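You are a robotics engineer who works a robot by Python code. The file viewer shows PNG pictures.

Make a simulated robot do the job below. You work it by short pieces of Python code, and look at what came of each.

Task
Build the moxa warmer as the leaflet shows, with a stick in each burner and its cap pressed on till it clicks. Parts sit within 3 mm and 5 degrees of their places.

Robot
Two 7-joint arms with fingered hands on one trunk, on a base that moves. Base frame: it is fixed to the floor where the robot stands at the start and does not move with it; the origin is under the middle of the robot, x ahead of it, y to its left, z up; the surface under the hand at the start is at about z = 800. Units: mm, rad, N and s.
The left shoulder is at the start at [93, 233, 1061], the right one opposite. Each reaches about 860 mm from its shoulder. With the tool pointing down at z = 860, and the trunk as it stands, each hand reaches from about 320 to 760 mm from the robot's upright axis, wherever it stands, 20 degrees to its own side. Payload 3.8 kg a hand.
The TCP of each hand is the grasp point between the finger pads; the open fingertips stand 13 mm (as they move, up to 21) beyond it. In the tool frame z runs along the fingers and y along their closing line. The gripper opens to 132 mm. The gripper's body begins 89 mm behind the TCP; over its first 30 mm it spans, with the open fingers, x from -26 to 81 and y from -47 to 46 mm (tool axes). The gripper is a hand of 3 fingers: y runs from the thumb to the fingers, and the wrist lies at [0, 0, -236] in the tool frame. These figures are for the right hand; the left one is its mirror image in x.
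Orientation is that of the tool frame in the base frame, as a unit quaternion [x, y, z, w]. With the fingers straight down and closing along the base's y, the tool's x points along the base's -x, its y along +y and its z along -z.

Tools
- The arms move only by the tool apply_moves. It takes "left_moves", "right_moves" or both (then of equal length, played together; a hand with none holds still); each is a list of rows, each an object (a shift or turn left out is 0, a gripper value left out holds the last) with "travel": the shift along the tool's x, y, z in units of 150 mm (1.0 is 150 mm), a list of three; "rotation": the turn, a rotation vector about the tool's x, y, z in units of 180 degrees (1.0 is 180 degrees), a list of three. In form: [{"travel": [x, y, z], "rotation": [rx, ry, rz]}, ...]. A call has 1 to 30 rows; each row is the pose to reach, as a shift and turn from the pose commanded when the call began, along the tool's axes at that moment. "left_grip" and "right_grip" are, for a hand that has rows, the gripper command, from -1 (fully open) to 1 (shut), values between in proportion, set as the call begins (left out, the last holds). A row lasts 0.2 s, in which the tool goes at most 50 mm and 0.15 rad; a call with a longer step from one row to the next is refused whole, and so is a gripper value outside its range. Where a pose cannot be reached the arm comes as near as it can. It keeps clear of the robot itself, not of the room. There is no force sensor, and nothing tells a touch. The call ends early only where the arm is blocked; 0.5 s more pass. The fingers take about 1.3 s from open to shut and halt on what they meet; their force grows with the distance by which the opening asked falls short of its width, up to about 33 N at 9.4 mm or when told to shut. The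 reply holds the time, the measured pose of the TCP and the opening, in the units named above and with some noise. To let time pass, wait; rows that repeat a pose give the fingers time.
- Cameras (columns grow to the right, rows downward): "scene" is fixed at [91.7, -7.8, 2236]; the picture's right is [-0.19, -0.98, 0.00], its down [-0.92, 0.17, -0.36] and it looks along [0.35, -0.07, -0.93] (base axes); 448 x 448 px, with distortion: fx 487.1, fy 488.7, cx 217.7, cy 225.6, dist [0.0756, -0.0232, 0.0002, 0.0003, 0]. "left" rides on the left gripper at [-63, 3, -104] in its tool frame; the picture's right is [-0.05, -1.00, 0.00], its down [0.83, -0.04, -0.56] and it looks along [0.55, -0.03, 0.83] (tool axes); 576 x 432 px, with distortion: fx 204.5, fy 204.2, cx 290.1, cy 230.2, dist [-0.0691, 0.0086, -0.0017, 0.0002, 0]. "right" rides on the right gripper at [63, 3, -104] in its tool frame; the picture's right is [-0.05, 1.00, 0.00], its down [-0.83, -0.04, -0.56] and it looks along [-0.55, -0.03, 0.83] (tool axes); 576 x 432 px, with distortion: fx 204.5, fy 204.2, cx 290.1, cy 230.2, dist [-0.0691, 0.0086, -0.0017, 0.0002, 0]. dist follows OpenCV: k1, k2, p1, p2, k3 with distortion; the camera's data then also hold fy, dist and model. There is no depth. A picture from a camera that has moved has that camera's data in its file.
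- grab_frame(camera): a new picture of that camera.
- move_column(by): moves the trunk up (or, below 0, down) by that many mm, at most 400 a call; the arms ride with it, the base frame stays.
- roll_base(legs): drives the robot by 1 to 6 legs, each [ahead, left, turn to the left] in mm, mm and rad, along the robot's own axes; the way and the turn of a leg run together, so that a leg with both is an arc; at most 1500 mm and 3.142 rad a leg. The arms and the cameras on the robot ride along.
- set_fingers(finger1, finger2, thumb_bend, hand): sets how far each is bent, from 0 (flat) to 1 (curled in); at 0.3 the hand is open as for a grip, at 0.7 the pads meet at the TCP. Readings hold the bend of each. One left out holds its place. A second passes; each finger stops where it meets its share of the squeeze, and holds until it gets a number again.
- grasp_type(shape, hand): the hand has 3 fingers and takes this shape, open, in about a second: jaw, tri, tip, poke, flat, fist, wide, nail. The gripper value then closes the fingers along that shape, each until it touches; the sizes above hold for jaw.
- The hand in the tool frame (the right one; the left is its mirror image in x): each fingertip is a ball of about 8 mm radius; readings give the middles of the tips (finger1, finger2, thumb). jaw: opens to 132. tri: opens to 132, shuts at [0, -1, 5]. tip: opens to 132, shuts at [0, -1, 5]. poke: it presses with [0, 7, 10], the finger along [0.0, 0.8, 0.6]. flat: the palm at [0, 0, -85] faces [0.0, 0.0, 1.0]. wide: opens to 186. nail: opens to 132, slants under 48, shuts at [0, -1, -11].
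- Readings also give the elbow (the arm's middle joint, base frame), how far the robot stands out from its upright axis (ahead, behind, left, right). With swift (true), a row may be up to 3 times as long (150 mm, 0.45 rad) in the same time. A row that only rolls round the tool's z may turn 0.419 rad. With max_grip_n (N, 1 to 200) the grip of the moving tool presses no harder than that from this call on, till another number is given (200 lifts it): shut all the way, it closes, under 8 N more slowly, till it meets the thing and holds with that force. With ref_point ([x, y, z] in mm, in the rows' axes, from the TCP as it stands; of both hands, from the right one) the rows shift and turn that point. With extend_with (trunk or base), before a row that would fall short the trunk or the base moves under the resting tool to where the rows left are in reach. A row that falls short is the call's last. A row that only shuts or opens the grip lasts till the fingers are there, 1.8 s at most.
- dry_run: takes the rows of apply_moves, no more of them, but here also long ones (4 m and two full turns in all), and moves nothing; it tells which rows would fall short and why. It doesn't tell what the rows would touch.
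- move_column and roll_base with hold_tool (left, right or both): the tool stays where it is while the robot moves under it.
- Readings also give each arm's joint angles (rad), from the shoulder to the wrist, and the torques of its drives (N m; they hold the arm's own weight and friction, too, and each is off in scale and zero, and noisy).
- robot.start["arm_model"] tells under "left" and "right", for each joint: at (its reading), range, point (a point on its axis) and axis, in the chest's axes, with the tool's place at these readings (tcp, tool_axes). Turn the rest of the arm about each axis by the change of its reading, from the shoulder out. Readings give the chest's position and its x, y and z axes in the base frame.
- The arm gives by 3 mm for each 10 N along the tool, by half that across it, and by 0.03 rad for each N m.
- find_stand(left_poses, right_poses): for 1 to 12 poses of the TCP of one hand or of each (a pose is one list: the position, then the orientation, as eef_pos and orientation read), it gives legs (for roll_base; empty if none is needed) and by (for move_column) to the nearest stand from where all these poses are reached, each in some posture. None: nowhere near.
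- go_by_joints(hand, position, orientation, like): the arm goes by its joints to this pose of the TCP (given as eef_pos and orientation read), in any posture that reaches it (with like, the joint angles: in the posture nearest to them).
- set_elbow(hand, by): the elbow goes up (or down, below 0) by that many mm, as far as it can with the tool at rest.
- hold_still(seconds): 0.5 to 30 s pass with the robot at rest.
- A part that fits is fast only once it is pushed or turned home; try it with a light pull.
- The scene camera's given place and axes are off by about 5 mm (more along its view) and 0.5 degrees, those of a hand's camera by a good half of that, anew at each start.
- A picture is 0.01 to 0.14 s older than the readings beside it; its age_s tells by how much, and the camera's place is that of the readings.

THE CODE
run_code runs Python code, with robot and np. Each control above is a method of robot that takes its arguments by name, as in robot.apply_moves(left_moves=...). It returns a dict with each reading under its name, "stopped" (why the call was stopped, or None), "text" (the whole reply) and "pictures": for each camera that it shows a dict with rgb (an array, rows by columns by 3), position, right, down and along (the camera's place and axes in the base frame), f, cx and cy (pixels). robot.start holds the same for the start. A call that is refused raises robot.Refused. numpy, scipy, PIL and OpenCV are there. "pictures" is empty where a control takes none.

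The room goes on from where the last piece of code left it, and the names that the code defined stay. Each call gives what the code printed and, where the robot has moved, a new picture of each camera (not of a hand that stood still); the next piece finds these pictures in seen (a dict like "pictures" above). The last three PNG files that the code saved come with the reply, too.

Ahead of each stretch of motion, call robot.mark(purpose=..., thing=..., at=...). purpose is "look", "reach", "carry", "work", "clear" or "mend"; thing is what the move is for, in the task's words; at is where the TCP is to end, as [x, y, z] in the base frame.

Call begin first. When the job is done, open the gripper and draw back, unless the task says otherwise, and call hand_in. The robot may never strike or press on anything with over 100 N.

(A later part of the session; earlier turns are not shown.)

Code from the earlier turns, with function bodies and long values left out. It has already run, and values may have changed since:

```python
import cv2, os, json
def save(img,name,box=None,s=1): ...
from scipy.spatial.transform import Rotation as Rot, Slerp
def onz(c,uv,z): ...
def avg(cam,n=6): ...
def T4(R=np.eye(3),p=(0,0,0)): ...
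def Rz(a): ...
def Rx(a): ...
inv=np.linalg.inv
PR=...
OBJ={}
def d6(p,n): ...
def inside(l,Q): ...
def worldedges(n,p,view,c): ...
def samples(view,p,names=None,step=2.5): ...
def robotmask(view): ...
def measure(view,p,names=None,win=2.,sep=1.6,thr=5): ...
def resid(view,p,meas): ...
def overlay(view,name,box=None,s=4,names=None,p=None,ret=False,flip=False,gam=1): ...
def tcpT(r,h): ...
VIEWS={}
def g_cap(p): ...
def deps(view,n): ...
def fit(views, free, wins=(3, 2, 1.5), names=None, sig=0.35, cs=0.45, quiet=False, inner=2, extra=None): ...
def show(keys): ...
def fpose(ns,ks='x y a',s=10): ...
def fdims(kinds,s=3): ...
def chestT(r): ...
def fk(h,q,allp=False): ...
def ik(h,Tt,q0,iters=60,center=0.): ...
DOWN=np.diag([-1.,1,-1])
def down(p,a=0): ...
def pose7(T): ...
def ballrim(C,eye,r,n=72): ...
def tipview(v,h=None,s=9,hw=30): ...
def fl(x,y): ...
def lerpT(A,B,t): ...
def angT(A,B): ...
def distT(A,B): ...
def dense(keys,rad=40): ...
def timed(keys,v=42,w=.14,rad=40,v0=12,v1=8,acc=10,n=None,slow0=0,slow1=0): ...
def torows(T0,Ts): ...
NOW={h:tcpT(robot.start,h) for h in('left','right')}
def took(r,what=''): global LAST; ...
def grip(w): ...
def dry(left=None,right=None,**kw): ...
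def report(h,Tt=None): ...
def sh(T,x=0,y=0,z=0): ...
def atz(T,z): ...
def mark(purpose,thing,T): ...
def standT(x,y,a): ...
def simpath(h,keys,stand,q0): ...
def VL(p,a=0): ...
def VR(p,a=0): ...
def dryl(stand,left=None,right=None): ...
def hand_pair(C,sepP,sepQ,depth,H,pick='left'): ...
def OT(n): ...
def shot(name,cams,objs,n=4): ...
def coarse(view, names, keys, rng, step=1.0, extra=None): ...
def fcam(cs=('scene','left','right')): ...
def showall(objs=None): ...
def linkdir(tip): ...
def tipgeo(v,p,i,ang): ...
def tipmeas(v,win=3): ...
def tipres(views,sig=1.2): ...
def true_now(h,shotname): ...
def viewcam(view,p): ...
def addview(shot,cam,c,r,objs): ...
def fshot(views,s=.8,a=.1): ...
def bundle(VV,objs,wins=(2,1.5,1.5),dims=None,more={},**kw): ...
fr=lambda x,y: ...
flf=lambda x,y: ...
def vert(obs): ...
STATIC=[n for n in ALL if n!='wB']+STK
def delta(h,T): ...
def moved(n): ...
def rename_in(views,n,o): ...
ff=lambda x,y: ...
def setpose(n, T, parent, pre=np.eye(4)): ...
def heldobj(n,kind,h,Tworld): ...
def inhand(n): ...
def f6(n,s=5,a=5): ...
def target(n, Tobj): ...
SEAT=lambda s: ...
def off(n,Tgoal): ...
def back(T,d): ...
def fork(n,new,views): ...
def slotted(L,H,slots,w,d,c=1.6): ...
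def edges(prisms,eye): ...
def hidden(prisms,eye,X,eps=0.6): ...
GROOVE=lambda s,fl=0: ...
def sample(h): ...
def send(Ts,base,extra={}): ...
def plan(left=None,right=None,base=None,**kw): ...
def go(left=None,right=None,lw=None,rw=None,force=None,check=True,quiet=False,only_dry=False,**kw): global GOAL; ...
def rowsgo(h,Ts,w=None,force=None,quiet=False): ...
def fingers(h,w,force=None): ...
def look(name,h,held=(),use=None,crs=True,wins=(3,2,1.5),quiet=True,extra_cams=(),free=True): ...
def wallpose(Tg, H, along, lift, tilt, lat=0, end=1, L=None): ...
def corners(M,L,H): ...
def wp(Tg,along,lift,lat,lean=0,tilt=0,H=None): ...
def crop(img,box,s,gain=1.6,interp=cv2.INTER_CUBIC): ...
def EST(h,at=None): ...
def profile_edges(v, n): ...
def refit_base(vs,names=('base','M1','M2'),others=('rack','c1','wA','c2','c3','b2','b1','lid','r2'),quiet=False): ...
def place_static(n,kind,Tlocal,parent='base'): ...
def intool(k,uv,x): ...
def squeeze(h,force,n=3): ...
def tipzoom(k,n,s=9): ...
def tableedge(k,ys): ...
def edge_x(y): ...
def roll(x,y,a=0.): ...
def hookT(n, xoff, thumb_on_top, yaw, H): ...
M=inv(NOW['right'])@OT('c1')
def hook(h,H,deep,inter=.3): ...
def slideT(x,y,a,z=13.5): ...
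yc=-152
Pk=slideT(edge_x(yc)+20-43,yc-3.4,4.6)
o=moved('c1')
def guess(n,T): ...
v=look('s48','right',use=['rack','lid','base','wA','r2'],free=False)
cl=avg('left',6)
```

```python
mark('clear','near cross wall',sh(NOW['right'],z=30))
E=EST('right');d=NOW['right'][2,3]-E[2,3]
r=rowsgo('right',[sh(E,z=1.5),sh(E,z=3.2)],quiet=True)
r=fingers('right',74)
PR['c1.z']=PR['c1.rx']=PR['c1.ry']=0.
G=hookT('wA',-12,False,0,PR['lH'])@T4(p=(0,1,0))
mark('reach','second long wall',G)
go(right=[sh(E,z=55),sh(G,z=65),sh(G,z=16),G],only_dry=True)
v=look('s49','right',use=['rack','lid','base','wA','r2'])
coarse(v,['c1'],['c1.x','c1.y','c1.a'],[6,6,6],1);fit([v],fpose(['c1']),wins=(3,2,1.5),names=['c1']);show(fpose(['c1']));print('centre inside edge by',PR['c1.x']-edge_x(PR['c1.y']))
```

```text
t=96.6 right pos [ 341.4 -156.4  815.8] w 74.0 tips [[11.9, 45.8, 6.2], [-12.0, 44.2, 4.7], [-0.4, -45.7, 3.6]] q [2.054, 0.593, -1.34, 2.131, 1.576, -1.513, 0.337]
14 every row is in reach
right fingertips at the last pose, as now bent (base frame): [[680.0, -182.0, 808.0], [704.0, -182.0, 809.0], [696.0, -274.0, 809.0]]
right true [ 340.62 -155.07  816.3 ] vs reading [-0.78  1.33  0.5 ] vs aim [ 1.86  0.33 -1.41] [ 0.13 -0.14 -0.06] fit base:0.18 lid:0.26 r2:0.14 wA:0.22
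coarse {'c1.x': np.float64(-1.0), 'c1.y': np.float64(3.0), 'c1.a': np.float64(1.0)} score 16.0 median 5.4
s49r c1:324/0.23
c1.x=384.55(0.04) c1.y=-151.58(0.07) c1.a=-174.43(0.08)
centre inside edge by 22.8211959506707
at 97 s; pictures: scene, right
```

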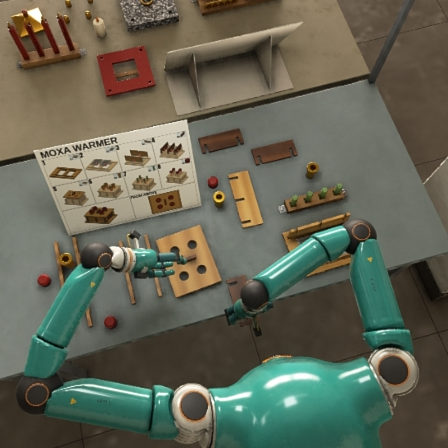

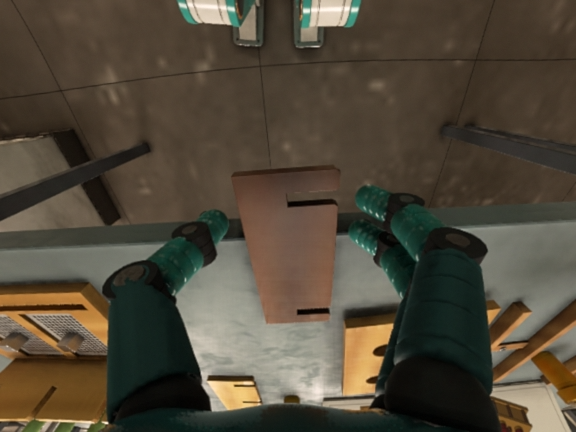

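```python
import inspect
from PIL import Image
c=avg('scene',3);Image.fromarray(cv2.resize(c['rgb'],None,fx=2.4,fy=2.4,interpolation=cv2.INTER_CUBIC)).save('sc.png')
c=avg('left',2);Image.fromarray(cv2.resize(c['rgb'],None,fx=1.8,fy=1.8,interpolation=cv2.INTER_CUBIC)).save('l.png')
c=avg('right',2);Image.fromarray(cv2.resize(c['rgb'],None,fx=1.8,fy=1.8,interpolation=cv2.INTER_CUBIC)).save('r.png')
for n in STATIC: 
    T=OT(n);print(n,OBJ[n]['kind'],T[:3,3].round(1),round(np.degrees(np.arctan2(T[1,0],T[0,0])),1))
```

```text
base base [ 502.2 -428.4  801. ] 96.5
c1 cross [ 384.5 -151.6  805. ] -174.4
c2 cross [ 850.  -359.2  805. ] -86.0
c3 cross [ 925.5 -193.6  805. ] -85.3
lid lid [533.3 -14.3 817.6] 9.8
b1 burner [ 703.4 -142.2  801. ] 0.0
b2 burner [ 746.7 -453.2  801. ] 0.0
b3 burner [576.9 229.1 801. ] 0.0
b4 burner [591.9 336.1 801. ] 0.0
k1 cap [ 776.6 -136.9  801. ] 0.0
k2 cap [393.5 235.6 801. ] 0.0
k3 cap [553.8 413.1 801. ] 0.0
r1 rail [530.8 332.9 801. ] 4.7
r2 rail2 [537.3 132.7 801. ] 4.6
rack rack [ 655.3 -440.1  801. ] 94.7
t1 stick [ 647.5 -368.4  804. ] 94.7
t2 stick [ 651.7 -416.8  804. ] 94.7
t3 stick [ 655.6 -464.3  804. ] 94.7
t4 stick [ 660.3 -511.9  804. ] 94.7
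M1 mesh [ 497.7 -389.6  806.6] 96.5
M2 mesh [ 506.6 -467.2  806.6] 96.5
W1 long [ 556.9 -422.3  839.5] 96.5
wA long [ 703.2 -228.1  805. ] 2.8
at 97 s; pictures: sc.png, l.png, r.png
```

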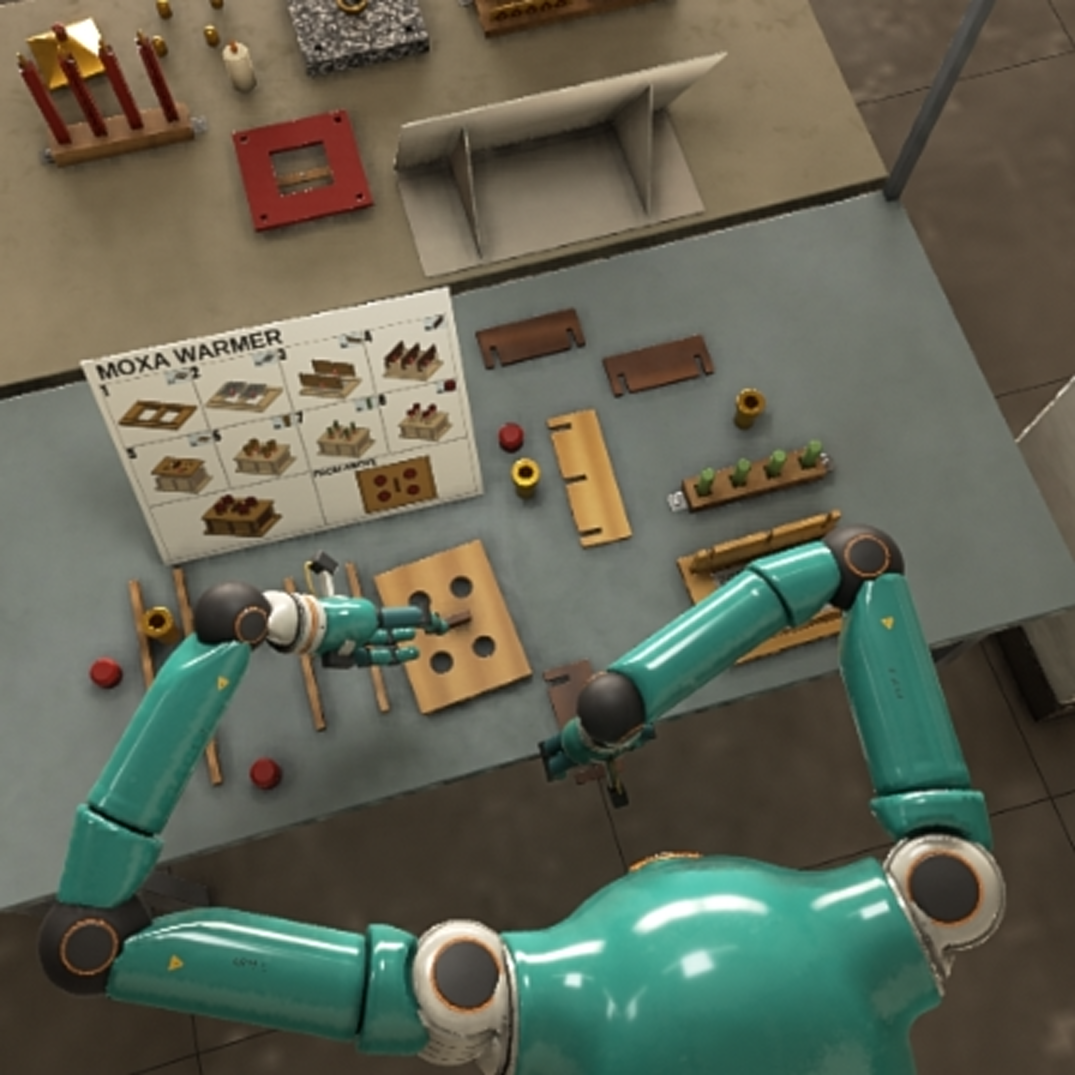

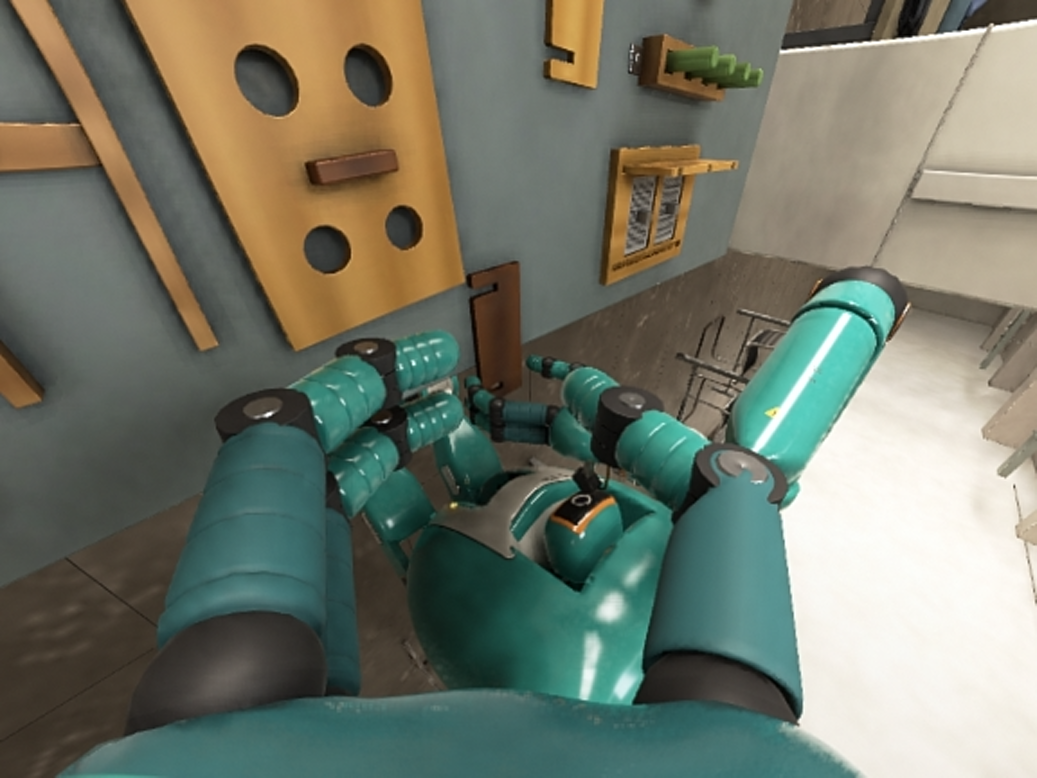

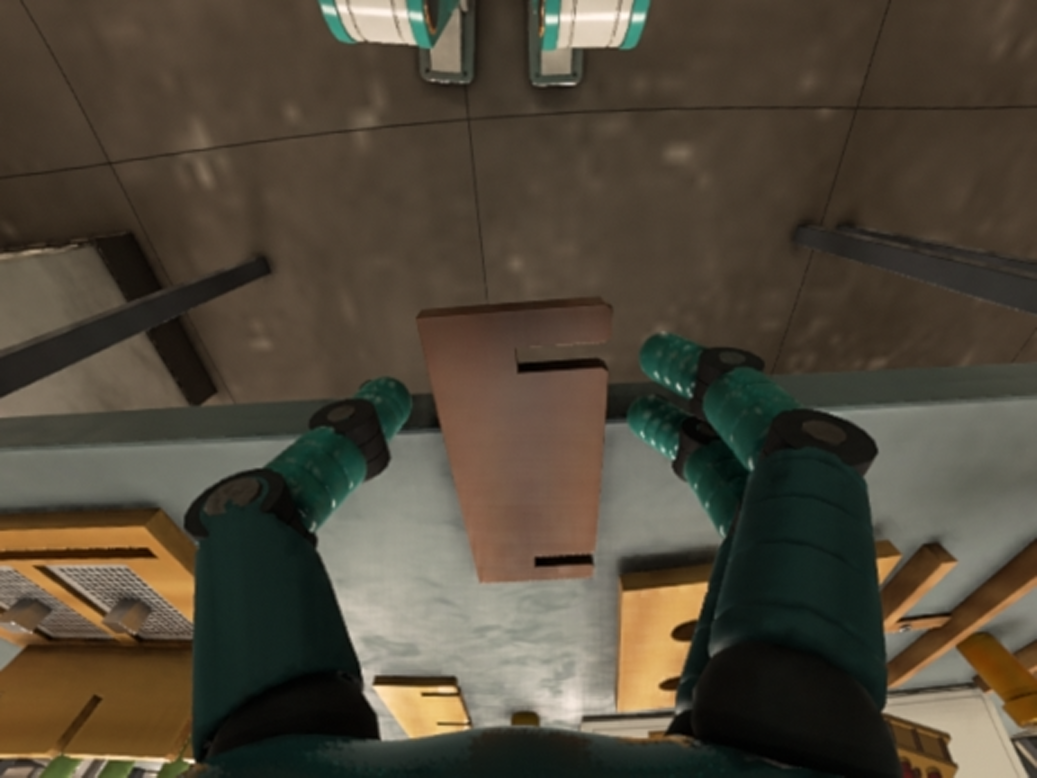

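```python
mark('reach','second long wall',G)
r=go(right=[sh(E,z=55),sh(G,z=65),sh(G,z=16)],rw=76.5)
v=look('s50','right')
fit([v],{**fpose(['wA'],s=2)},wins=(2,1.5),names=['wA'],quiet=True);show(fpose(['wA']))
overlay(v,'o.png',box=(60,60,520,420),s=2.4,gam=.8)
```

```text
rows 13
t=99.7 right pos [ 694.2 -227.5  830.3] w 76.1 tips [[11.5, 47.1, 5.8], [-11.5, 46.3, 4.7], [0.3, -47.4, 4.2]] q [2.1, 0.374, -1.29, 0.501, 1.574, -1.595, -1.042] | err mm [ 3.02  0.17 -0.21] deg [0.01 0.44 0.34]
right true [ 693.29 -227.63  831.68] vs reading [-0.91 -0.13  1.38] vs aim [2.09 0.05 1.17] [0.23 0.47 0.36] fit c2:0.26 c3:0.20 b1:0.81 b2:0.51 k1:0.48 rack:0.21 t1:0.66 wA:0.13
wA.x=703.24(0.03) wA.y=-228.09(0.04) wA.a=2.78(0.04)
o.png box (60, 60, 520, 420) s 2.4
at 100 s; pictures: scene, right, o.png
```

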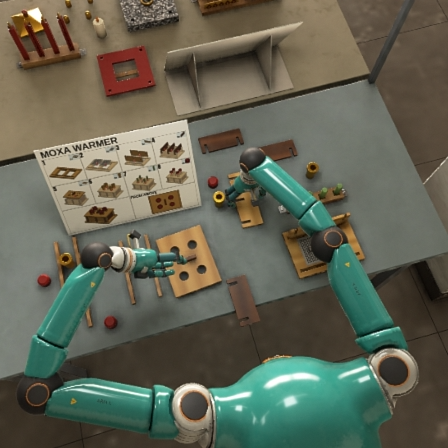

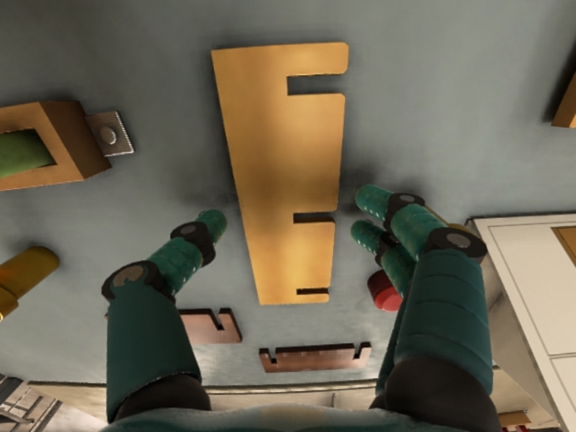

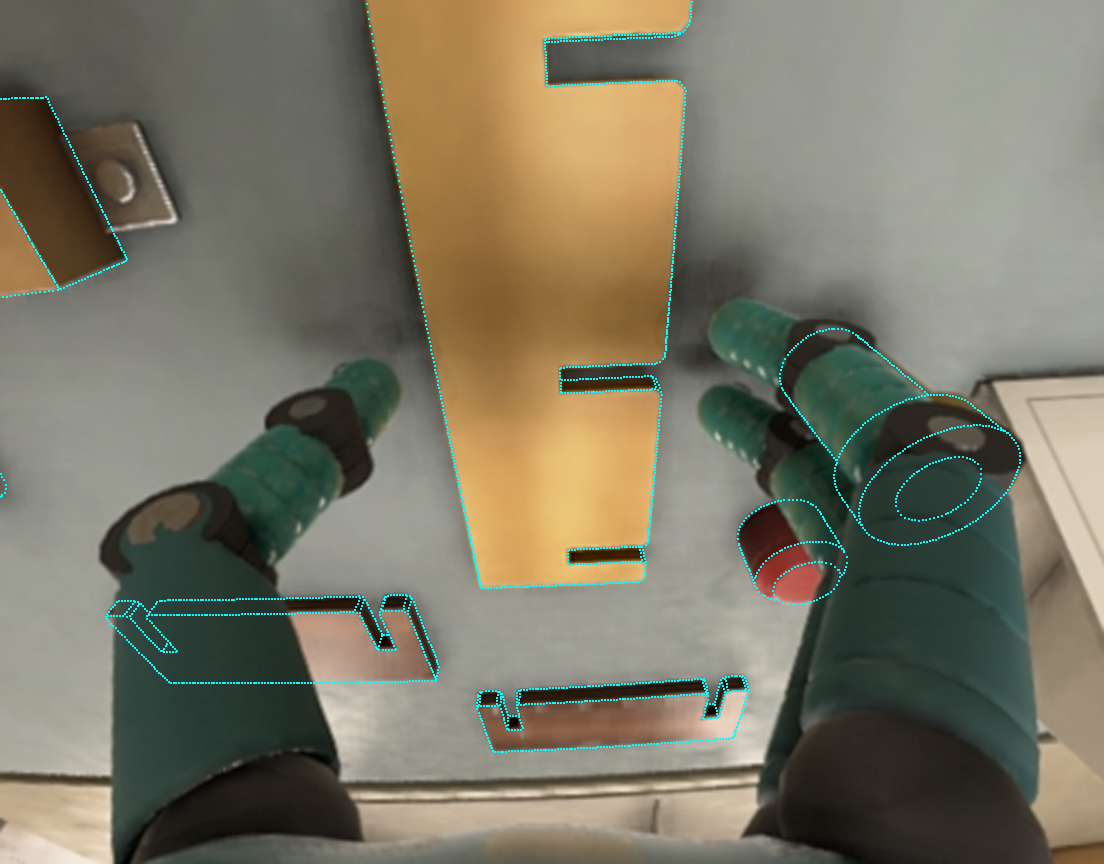

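```python
G=hookT('wA',-12,False,0,PR['lH'])@T4(p=(0,.7,0))
r=go(right=[G],v=60)
v=look('s51','right')
print('vs G',(inv(G)@NOW['right'])[:3,3])
```

```text
rows 2
t=100.6 right pos [ 691.  -226.7  814.7] w 76.1 tips [[11.8, 47.3, 5.3], [-11.5, 46.3, 4.7], [0.3, -47.4, 4.2]] q [2.082, 0.391, -1.353, 0.552, 1.62, -1.545, -1.005] | err mm [-0.22  1.27  0.19] deg [ 0.25 -0.01 -0.15]
right true [ 692.2  -226.81  814.36] vs reading [ 1.2  -0.11 -0.34] vs aim [ 1.01  1.15 -0.11] [ 0.2  -0.02 -0.1 ] fit c2:0.23 c3:0.23 b1:0.61 b2:0.53 k1:0.42 rack:0.18 wA:0.13
vs G [-1.03  1.11  0.16]
at 101 s; pictures: scene, right
```

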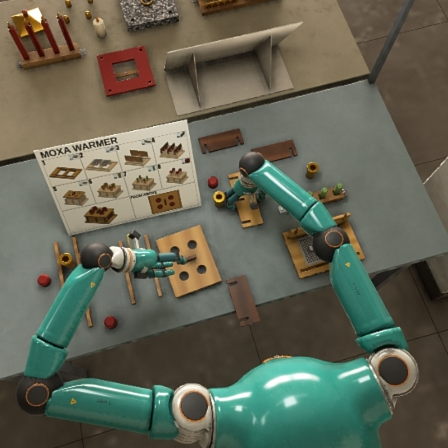

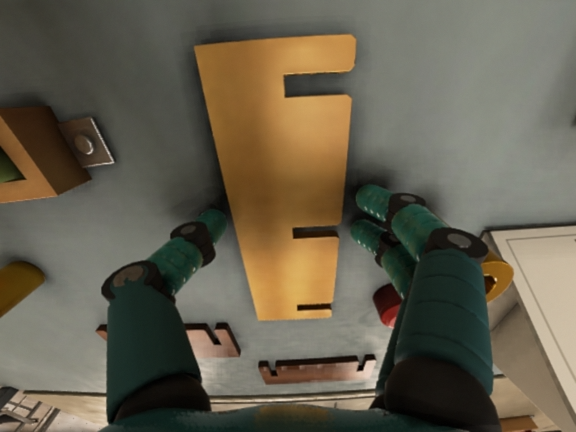

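```python
r=hook('right',PR['lH'],2)
o=moved('wA');rename_in(list(VIEWS.values()),'wA',o)
v=look('s52','right',use=['c2','c3','b2','k1','rack','b1'])
fit([v],{**fpose(['wA'],s=2)},wins=(3,2,1.5),names=['wA'],quiet=True);show(fpose(['wA']))
M=inv(NOW['right'])@OT('wA');print(M[:3,3],np.degrees(Rot.from_matrix(M[:3,:3]@DOWN.T).as_rotvec()))
overlay(v,'o.png',box=(170,150,420,330),s=4,gam=.8)
```

```text
t=101.8 right pos [ 691.  -226.5  815.1] w 66.4 tips [[11.8, 40.8, 4.7], [-11.6, 37.1, 5.0], [0.1, -39.4, 4.2]] q [2.082, 0.389, -1.353, 0.55, 1.618, -1.546, -1.005]
[0.5, 0.52, 0.52]
right true [ 692.73 -226.93  814.54] vs reading [ 1.73 -0.43 -0.56] vs aim [ 0.7  -0.02  0.23] [-0.12 -0.04 -0.03] fit c2:0.28 c3:0.27 b1:0.52 b2:0.37 k1:0.35 rack:0.34
wA.x=703.84(0.02) wA.y=-226.05(0.04) wA.a=2.23(0.03)
[-11.12   0.27   9.59] [0.59 0.11 0.42]
o.png box (170, 150, 420, 330) s 4
at 102 s; pictures: scene, right, o.png
```

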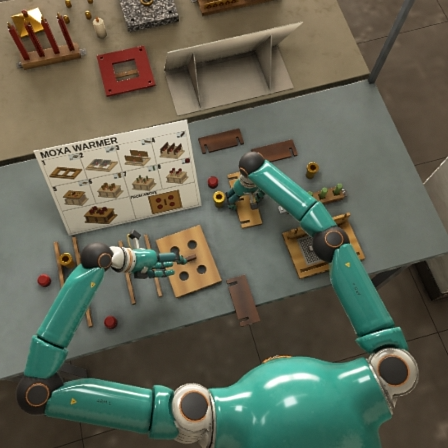

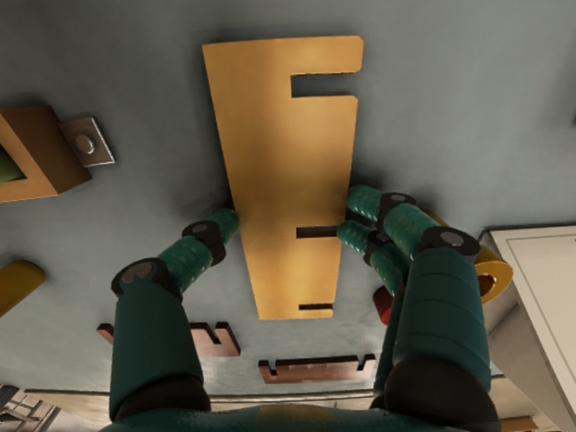

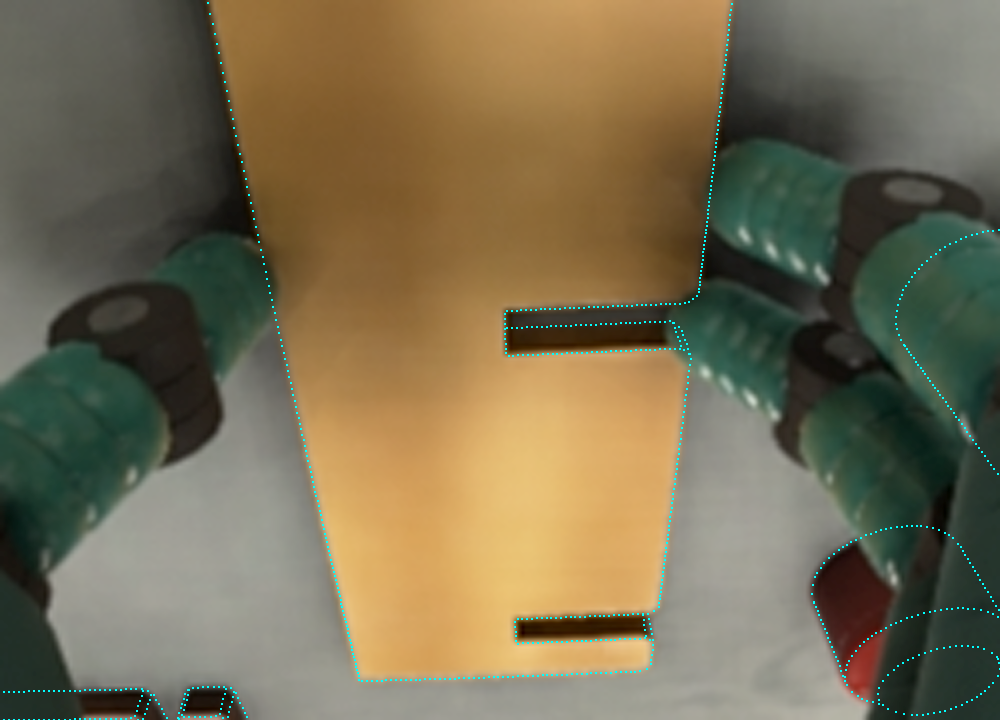

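```python
yl=-250
Wend=T4(Rz(4.6),(edge_x(yl)+17,yl,805))
Tend=slideT(*(Wend@[-11.3,0,0,1])[:2],4.6+.4)
mark('carry','second long wall',Tend)
E=EST('right')
mid=lerpT(E,Tend,.5)
r=go(right=[mid,Tend],v=150)
o=moved('wA');rename_in(list(VIEWS.values()),'wA',o)
guess('wA',NOW['right']@M)
v=look('s53','right',use=['base','W1','lid','c1','rack','M1','M2','b1'])
coarse(v,['wA'],['wA.x','wA.y','wA.a'],[6,4,2],[.7,.7,.4])
fit([v],{**fpose(['wA'],s=2)},wins=(3,2,1.5),names=['wA'],quiet=True);show(fpose(['wA']))
M2_=inv(NOW['right'])@OT('wA');print(M2_[:3,3],np.degrees(Rot.from_matrix(M2_[:3,:3]@DOWN.T).as_rotvec()))
overlay(v,'o.png',box=(20,10,560,420),s=2,gam=.8)
```

```text
Traceback (most recent call last):
  File "code85", line 7, in <module>
    r=go(right=[mid,Tend],v=150)
  File "code45", line 46, in go
    r=send({h:t[a:b] for h,t in Ts.items()},base,ex)
  File "code45", line 22, in send
    r=took(robot.apply_moves(**args,**extra),'rows');NOW.update(keep)
           ~~~~~~~~~~~~~~~~~^^^^^^^^^^^^^^^^
Refused: row 5 steps farther than a row can; nothing moved
at 102 s; pictures: scene
```

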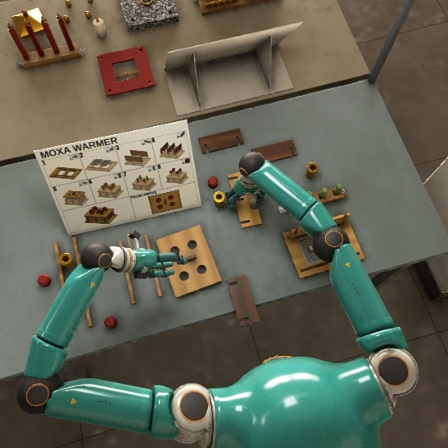

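```python
r=go(right=[mid,Tend],v=30,v0=8,v1=6,acc=7)
o=moved('wA');rename_in(list(VIEWS.values()),'wA',o)
guess('wA',NOW['right']@M)
v=look('s53','right',use=['base','W1','lid','c1','rack','M1','M2','b1'])
coarse(v,['wA'],['wA.x','wA.y','wA.a'],[6,4,2],[.7,.7,.4])
fit([v],{**fpose(['wA'],s=2)},wins=(3,2,1.5),names=['wA'],quiet=True);show(fpose(['wA']))
M2_=inv(NOW['right'])@OT('wA');print(M2_[:3,3],np.degrees(Rot.from_matrix(M2_[:3,:3]@DOWN.T).as_rotvec()))
overlay(v,'o.png',box=(20,10,560,420),s=2,gam=.8)
```

```text
rows 14
t=105.0 right pos [ 375.4 -253.2  814.3] w 65.6 tips [[12.3, 39.6, 4.9], [-11.9, 37.1, 6.2], [0.4, -39.9, 4.7]] q [1.965, 0.932, -1.316, 2.271, 1.587, -1.499, 0.12] | err mm [ 0.06 -2.29 -0.2 ] deg [0.13 0.1  0.04]
right true [ 375.53 -251.63  814.91] vs reading [0.13 1.57 0.61] vs aim [ 0.2  -0.72  0.4 ] [0.2  0.21 0.03] fit base:0.21 c1:0.27 lid:0.24 b1:0.25 M2:0.31 W1:0.31
coarse {'wA.x': np.float64(1.7), 'wA.y': np.float64(1.6), 'wA.a': np.float64(2.0)} score 18.2 median 5.3
wA.x=388.15(0.03) wA.y=-250.32(0.04) wA.a=6.92(0.04)
[-12.72   0.06   9.89] [ 0.77 -0.18 -1.89]
o.png box (20, 10, 560, 420) s 2
at 105 s; pictures: scene, right, o.png
```

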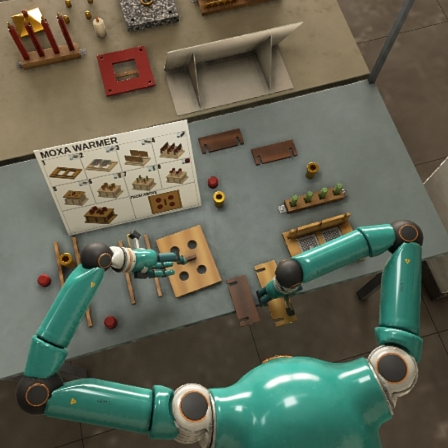

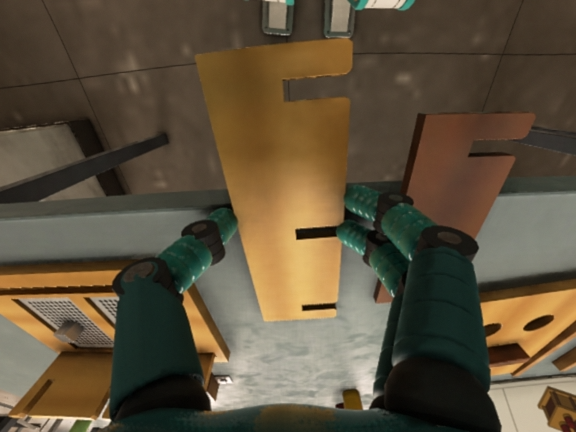

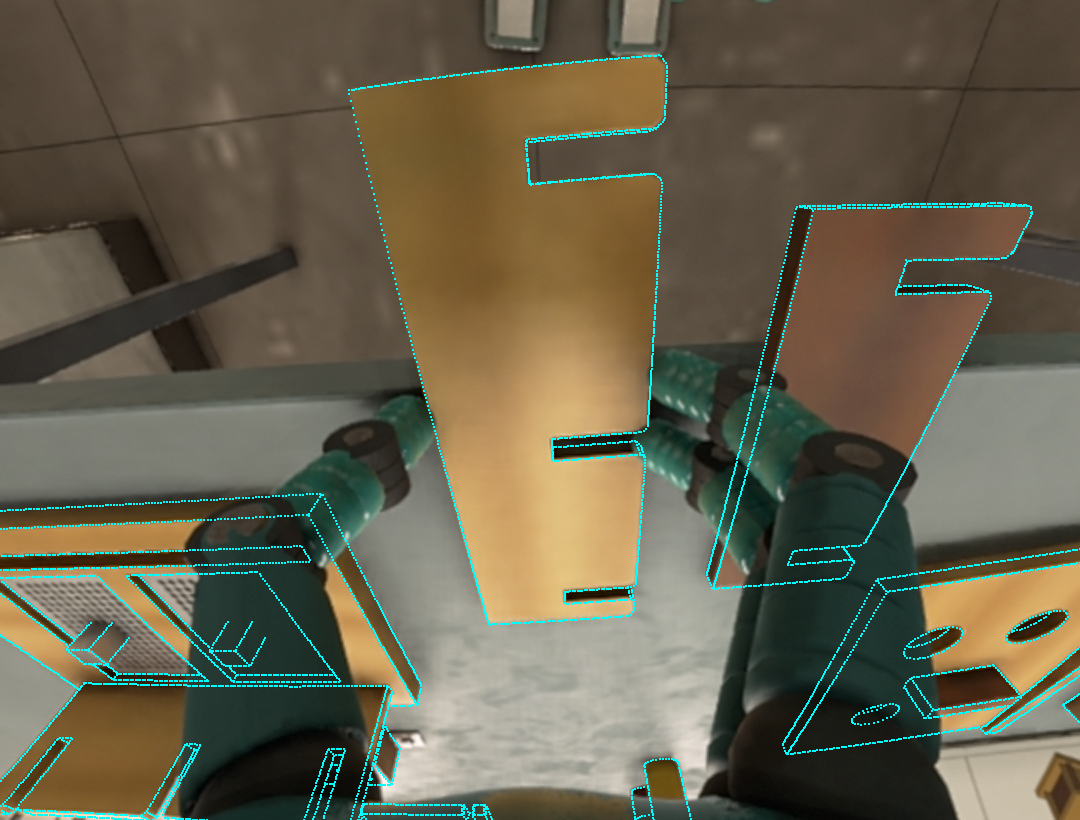

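```python
c=viewcam(v,PR)
for uv in[(70,214),(185,209.5),(545,192)]:
    P=onz(c,np.array(uv,float),801);print(P,P[0]-edge_x(P[1]))
G=OT('wA')@T4(DOWN,(-41,-.2,4.8))@T4(Rx(-.3))
mark('reach','second long wall',G)
E=EST('right',G[:3,3])
Ts=[E]+timed([E,atz(G,E[2,3]),G],v=20,rad=5,v0=10,v1=5)
r=rowsgo('right',Ts,w=77)
v=look('s54','right',use=['base','W1','lid','c1','rack','M1','M2','b1'])
fit([v],{**fpose(['wA'],s=2)},wins=(3,2,1.5),names=['wA'],quiet=True);show(fpose(['wA']))
M2_=inv(NOW['right'])@OT('wA');print(M2_[:3,3],np.degrees(Rot.from_matrix(M2_[:3,:3]@DOWN.T).as_rotvec()))
overlay(v,'o.png',box=(150,80,450,330),s=3.5,gam=.8)
```

```text
[ 381.1  -402.53  801.  ] -0.6977278152644999
[ 375.83 -318.95  801.  ] 0.715830995563465
[354.49 -79.04 801.  ] -1.4303027659199756
t=106.3 right pos [ 347.7 -254.4  809.3] w 77.6 tips [[11.8, 45.0, 4.9], [-12.8, 47.2, 5.8], [-0.1, -47.1, 5.2]] q [1.958, 0.911, -1.326, 2.354, 1.564, -1.506, 0.188] | err mm [ 0.23  1.06 -0.47] deg [-0.07 -0.02  0.19]
right true [ 347.87 -253.44  809.39] vs reading [0.17 0.96 0.09] vs aim [ 0.42  1.83 -0.27] [-0.01  0.22 -0.01] fit base:0.23 c1:0.19 lid:0.24 M2:0.37 W1:0.32
wA.x=389.13(0.08) wA.y=-249.84(0.05) wA.a=9.53(0.06)
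[-41.4   -1.42   4.3 ] [ 0.24 -0.14 -2.61]
o.png box (150, 80, 450, 330) s 3.5
at 106 s; pictures: scene, right, o.png
```

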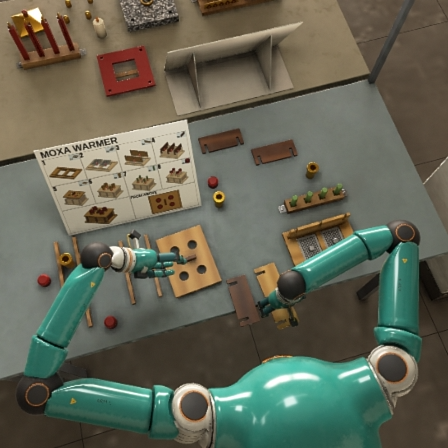

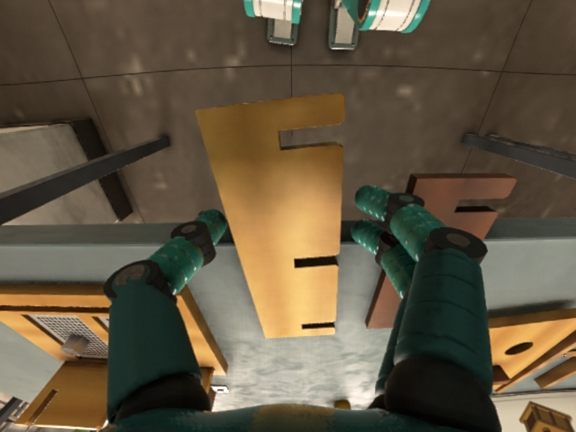

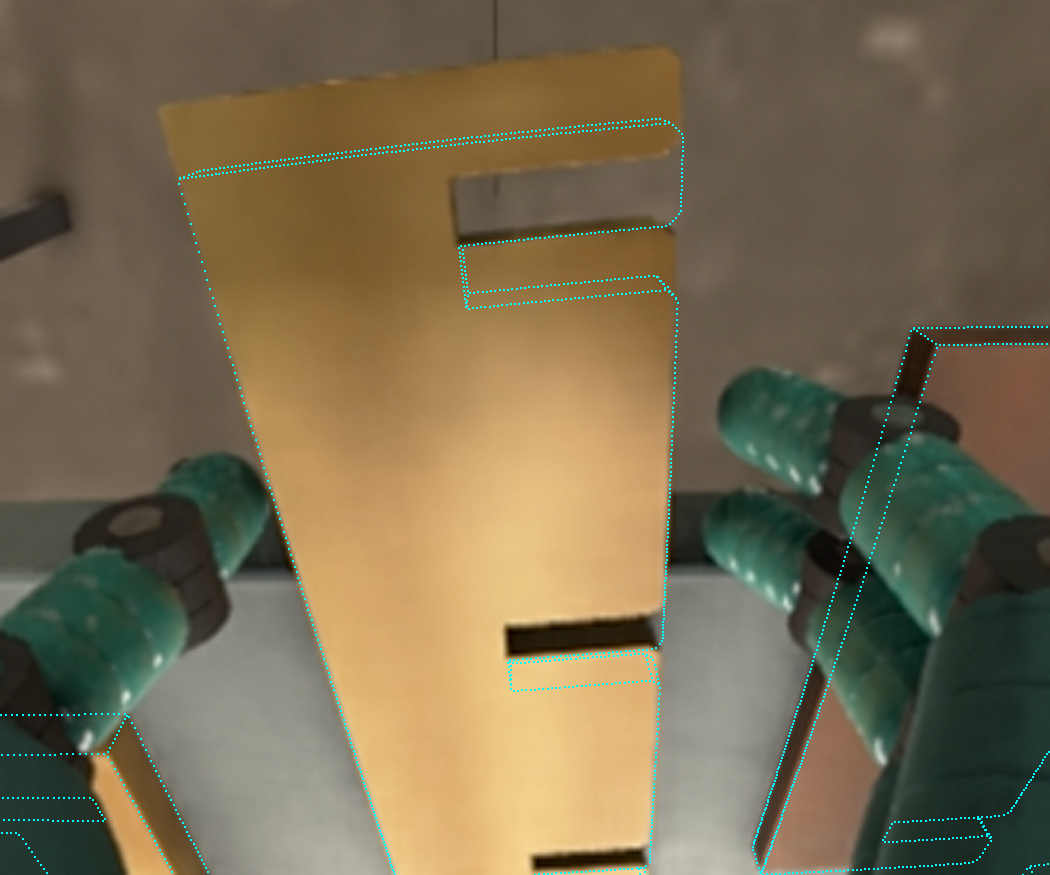

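```python
o=moved('wA');rename_in([x for x in VIEWS.values() if x is not v],'wA',o)
PR['wA.x']-=9;PR['wA.y']-=1.5
coarse(v,['wA'],['wA.x','wA.y','wA.a'],[4,3,2],[.5,.5,.4])
fit([v],{**fpose(['wA'],s=2)},wins=(3,2,1.5),names=['wA'],quiet=True);show(fpose(['wA']))
M2_=inv(NOW['right'])@OT('wA');print(M2_[:3,3],np.degrees(Rot.from_matrix(M2_[:3,:3]@DOWN.T).as_rotvec()))
print('inside',PR['wA.x']-edge_x(PR['wA.y']))
overlay(v,'o.png',box=(150,80,450,350),s=3.3,gam=.8)
sv={k:PR[k] for k in f6('wA')}
fit([v],f6('wA',2,3),wins=(2,1.5),names=['wA'],quiet=True);show(f6('wA'));PR.update(sv)
```

```text
coarse {'wA.x': np.float64(0.5), 'wA.y': np.float64(0.0), 'wA.a': np.float64(-0.0)} score 19.9 median 8.9
wA.x=380.53(0.04) wA.y=-251.30(0.04) wA.a=9.56(0.05)
[-32.69  -1.83   4.32] [ 0.24 -0.14 -2.64]
inside 10.82471606796446
o.png box (150, 80, 450, 350) s 3.3
wA.x=380.71(0.04) wA.y=-251.36(0.05) wA.z=-0.53(0.09) wA.a=9.55(0.05) wA.rx=-0.06(0.24) wA.ry=-0.01(0.07)
at 106 s; pictures: o.png
```

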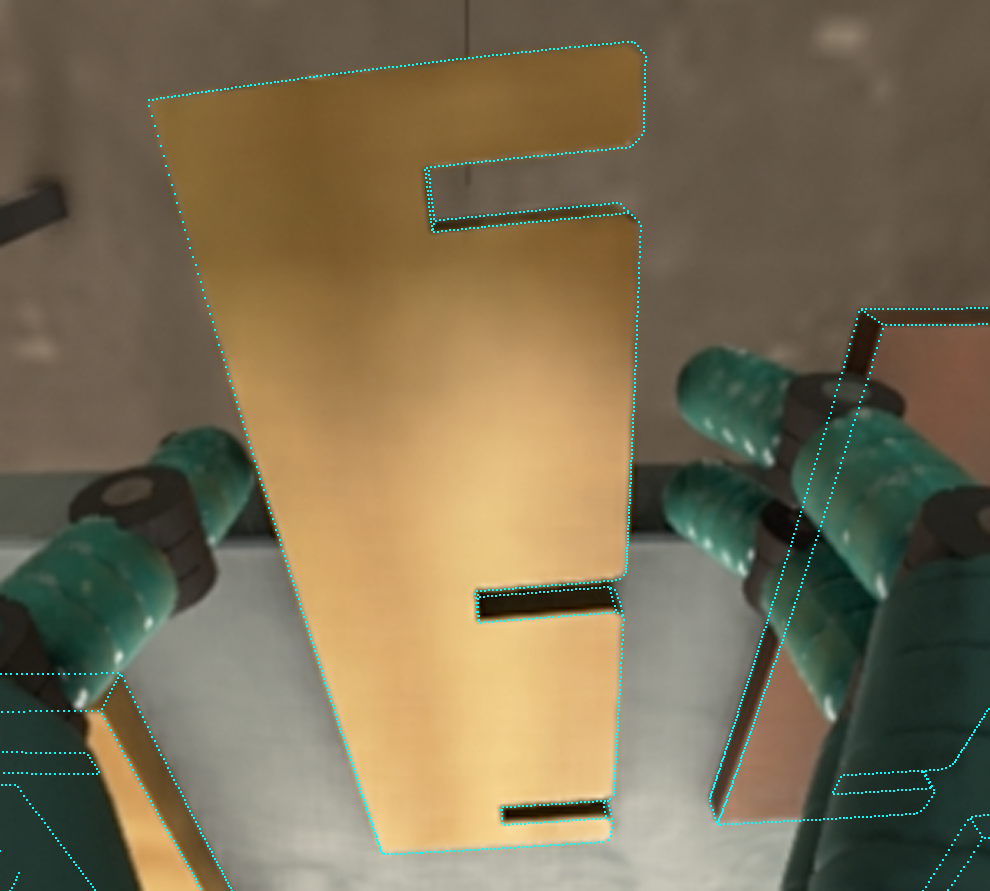

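```python
G=OT('wA')@T4(DOWN,(-36,0,4.7))@T4(Rx(-.3))
r=rowsgo('right',[G])
r=squeeze('right',20,3)
o=moved('wA');rename_in(list(VIEWS.values()),'wA',o)
v=look('s55','right',use=['base','W1','lid','c1','rack','M1','M2','b1'])
sv={k:PR[k] for k in f6('wA')}
coarse(v,['wA'],['wA.x','wA.y','wA.a'],[4,3,2],[.5,.5,.4])
fit([v],f6('wA',2,3),wins=(3,2,1.5),names=['wA'],quiet=True);show(f6('wA'))
M2_=inv(NOW['right'])@OT('wA');print(M2_[:3,3],np.degrees(Rot.from_matrix(M2_[:3,:3]@DOWN.T).as_rotvec()))
overlay(v,'o.png',box=(150,80,450,350),s=3.3,gam=.8)
```

```text
t=107.0 right pos [ 344.7 -258.   809.7] w 77.6 tips [[11.8, 45.0, 4.9], [-12.8, 47.2, 5.8], [-0.1, -47.1, 5.2]] q [1.953, 0.925, -1.323, 2.375, 1.562, -1.506, 0.147] | err mm [-0.33 -0.72  0.03] deg [-0.07 -0.03  0.31]
t=108.6 right pos [ 344.6 -258.   809.6] w 60.2 tips [[12.3, 38.2, 4.8], [-12.1, 37.3, 5.1], [0.5, -38.6, 3.4]] q [1.953, 0.925, -1.325, 2.375, 1.562, -1.506, 0.148]
right true [ 344.42 -258.05  809.07] vs reading [-0.18 -0.05 -0.53] vs aim [-0.61 -0.76 -0.61] [-0.09  0.13  0.09] fit base:0.25 c1:0.19 lid:0.26 M2:0.29 W1:0.35
coarse {'wA.x': np.float64(0.5), 'wA.y': np.float64(-0.5), 'wA.a': np.float64(0.8)} score 18.3 median 8.0
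wA.x=381.06(0.06) wA.y=-251.98(0.05) wA.z=-0.38(0.11) wA.a=10.40(0.05) wA.rx=-0.41(0.26) wA.ry=0.00(0.07)
[-37.15  -0.17   4.38] [ 0.64 -0.14 -0.75]
o.png box (150, 80, 450, 350) s 3.3
at 109 s; pictures: scene, right, o.png
```

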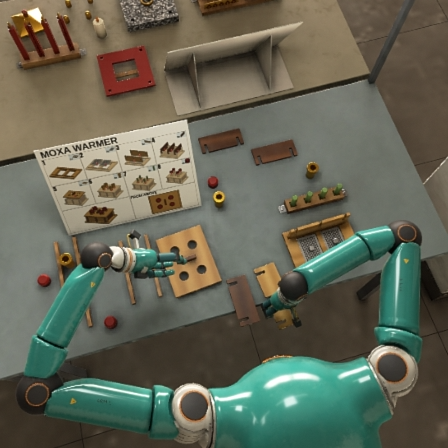

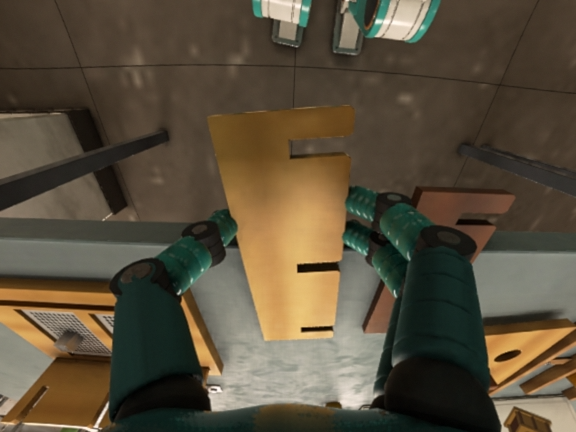

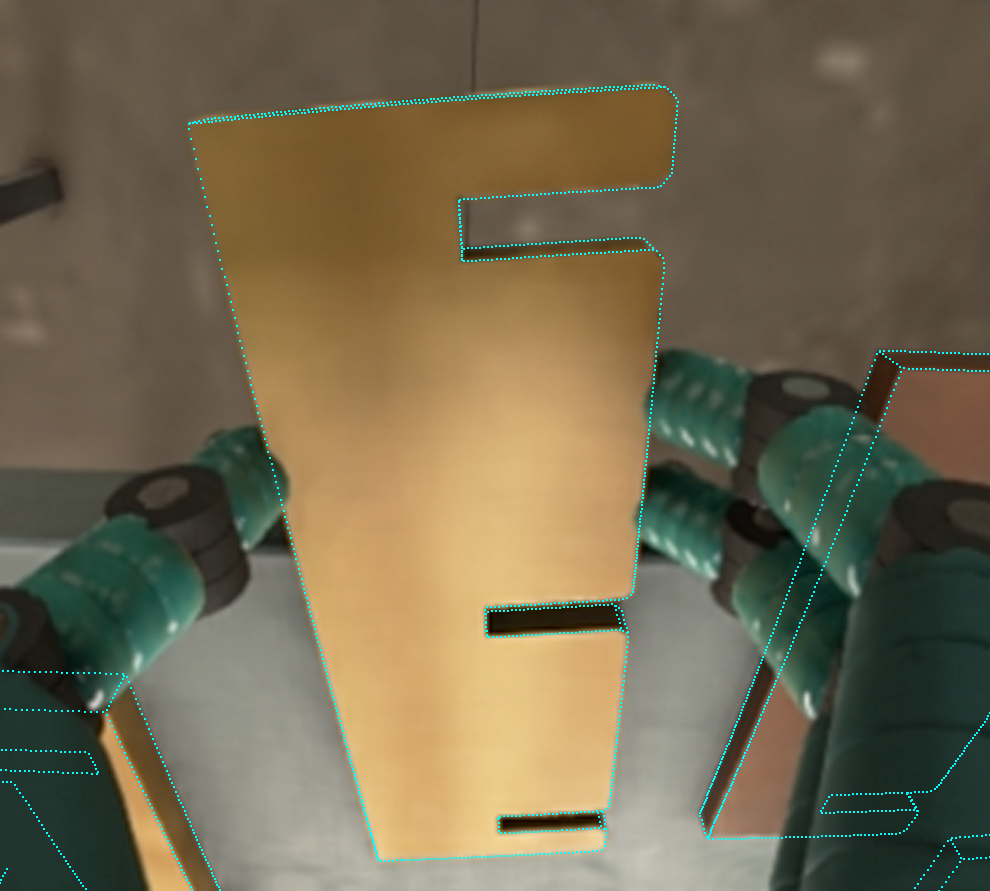

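```python
Tw=OT('wA');STATIC.remove('wA');heldobj('gA','long','right',Tw)
HO=VR([433,-190,950])
mark('carry','second long wall',HO)
E=EST('right')
r=go(right=[sh(E,z=8),sh(E,x=14,z=25)],v=14,v0=4,acc=4,rad=8)
v=look('s56','right',held=['gA'],use=['base','W1','lid','c1','rack','M1','M2','b1'])
fit([v],f6('gA',2,3),wins=(4,3,2,1.5),names=['gA'],quiet=True);show(f6('gA'))
M2_=inhand('gA');print(M2_[:3,3],np.degrees(Rot.from_matrix(M2_[:3,:3]@DOWN.T).as_rotvec()))
overlay(v,'o.png',box=(150,80,450,350),s=3.3,gam=.8)
```

```text
rows 4
t=109.7 right pos [ 358.5 -258.   835.2] w 60.0 tips [[12.3, 38.2, 4.8], [-12.1, 37.3, 5.1], [0.5, -38.6, 3.4]] q [1.993, 0.949, -1.278, 2.332, 1.642, -1.531, 0.093] | err mm [0.02 0.08 0.98] deg [-0.    0.02  0.02]
right true [ 358.19 -257.92  833.84] vs reading [-0.31  0.08 -1.36] vs aim [-0.29  0.16 -0.39] [-0.01  0.15 -0.01] fit base:0.19 c1:0.24 lid:0.28 b1:0.24 M2:0.35 W1:0.30
gA.x=-37.18(0.06) gA.y=-0.24(0.05) gA.z=4.96(0.10) gA.a=0.00(0.04) gA.rx=-0.11(0.25) gA.ry=0.77(0.07)
[-37.18  -0.24   4.96] [ 0.53  0.62 -0.76]
o.png box (150, 80, 450, 350) s 3.3
at 110 s; pictures: scene, right, o.png
```

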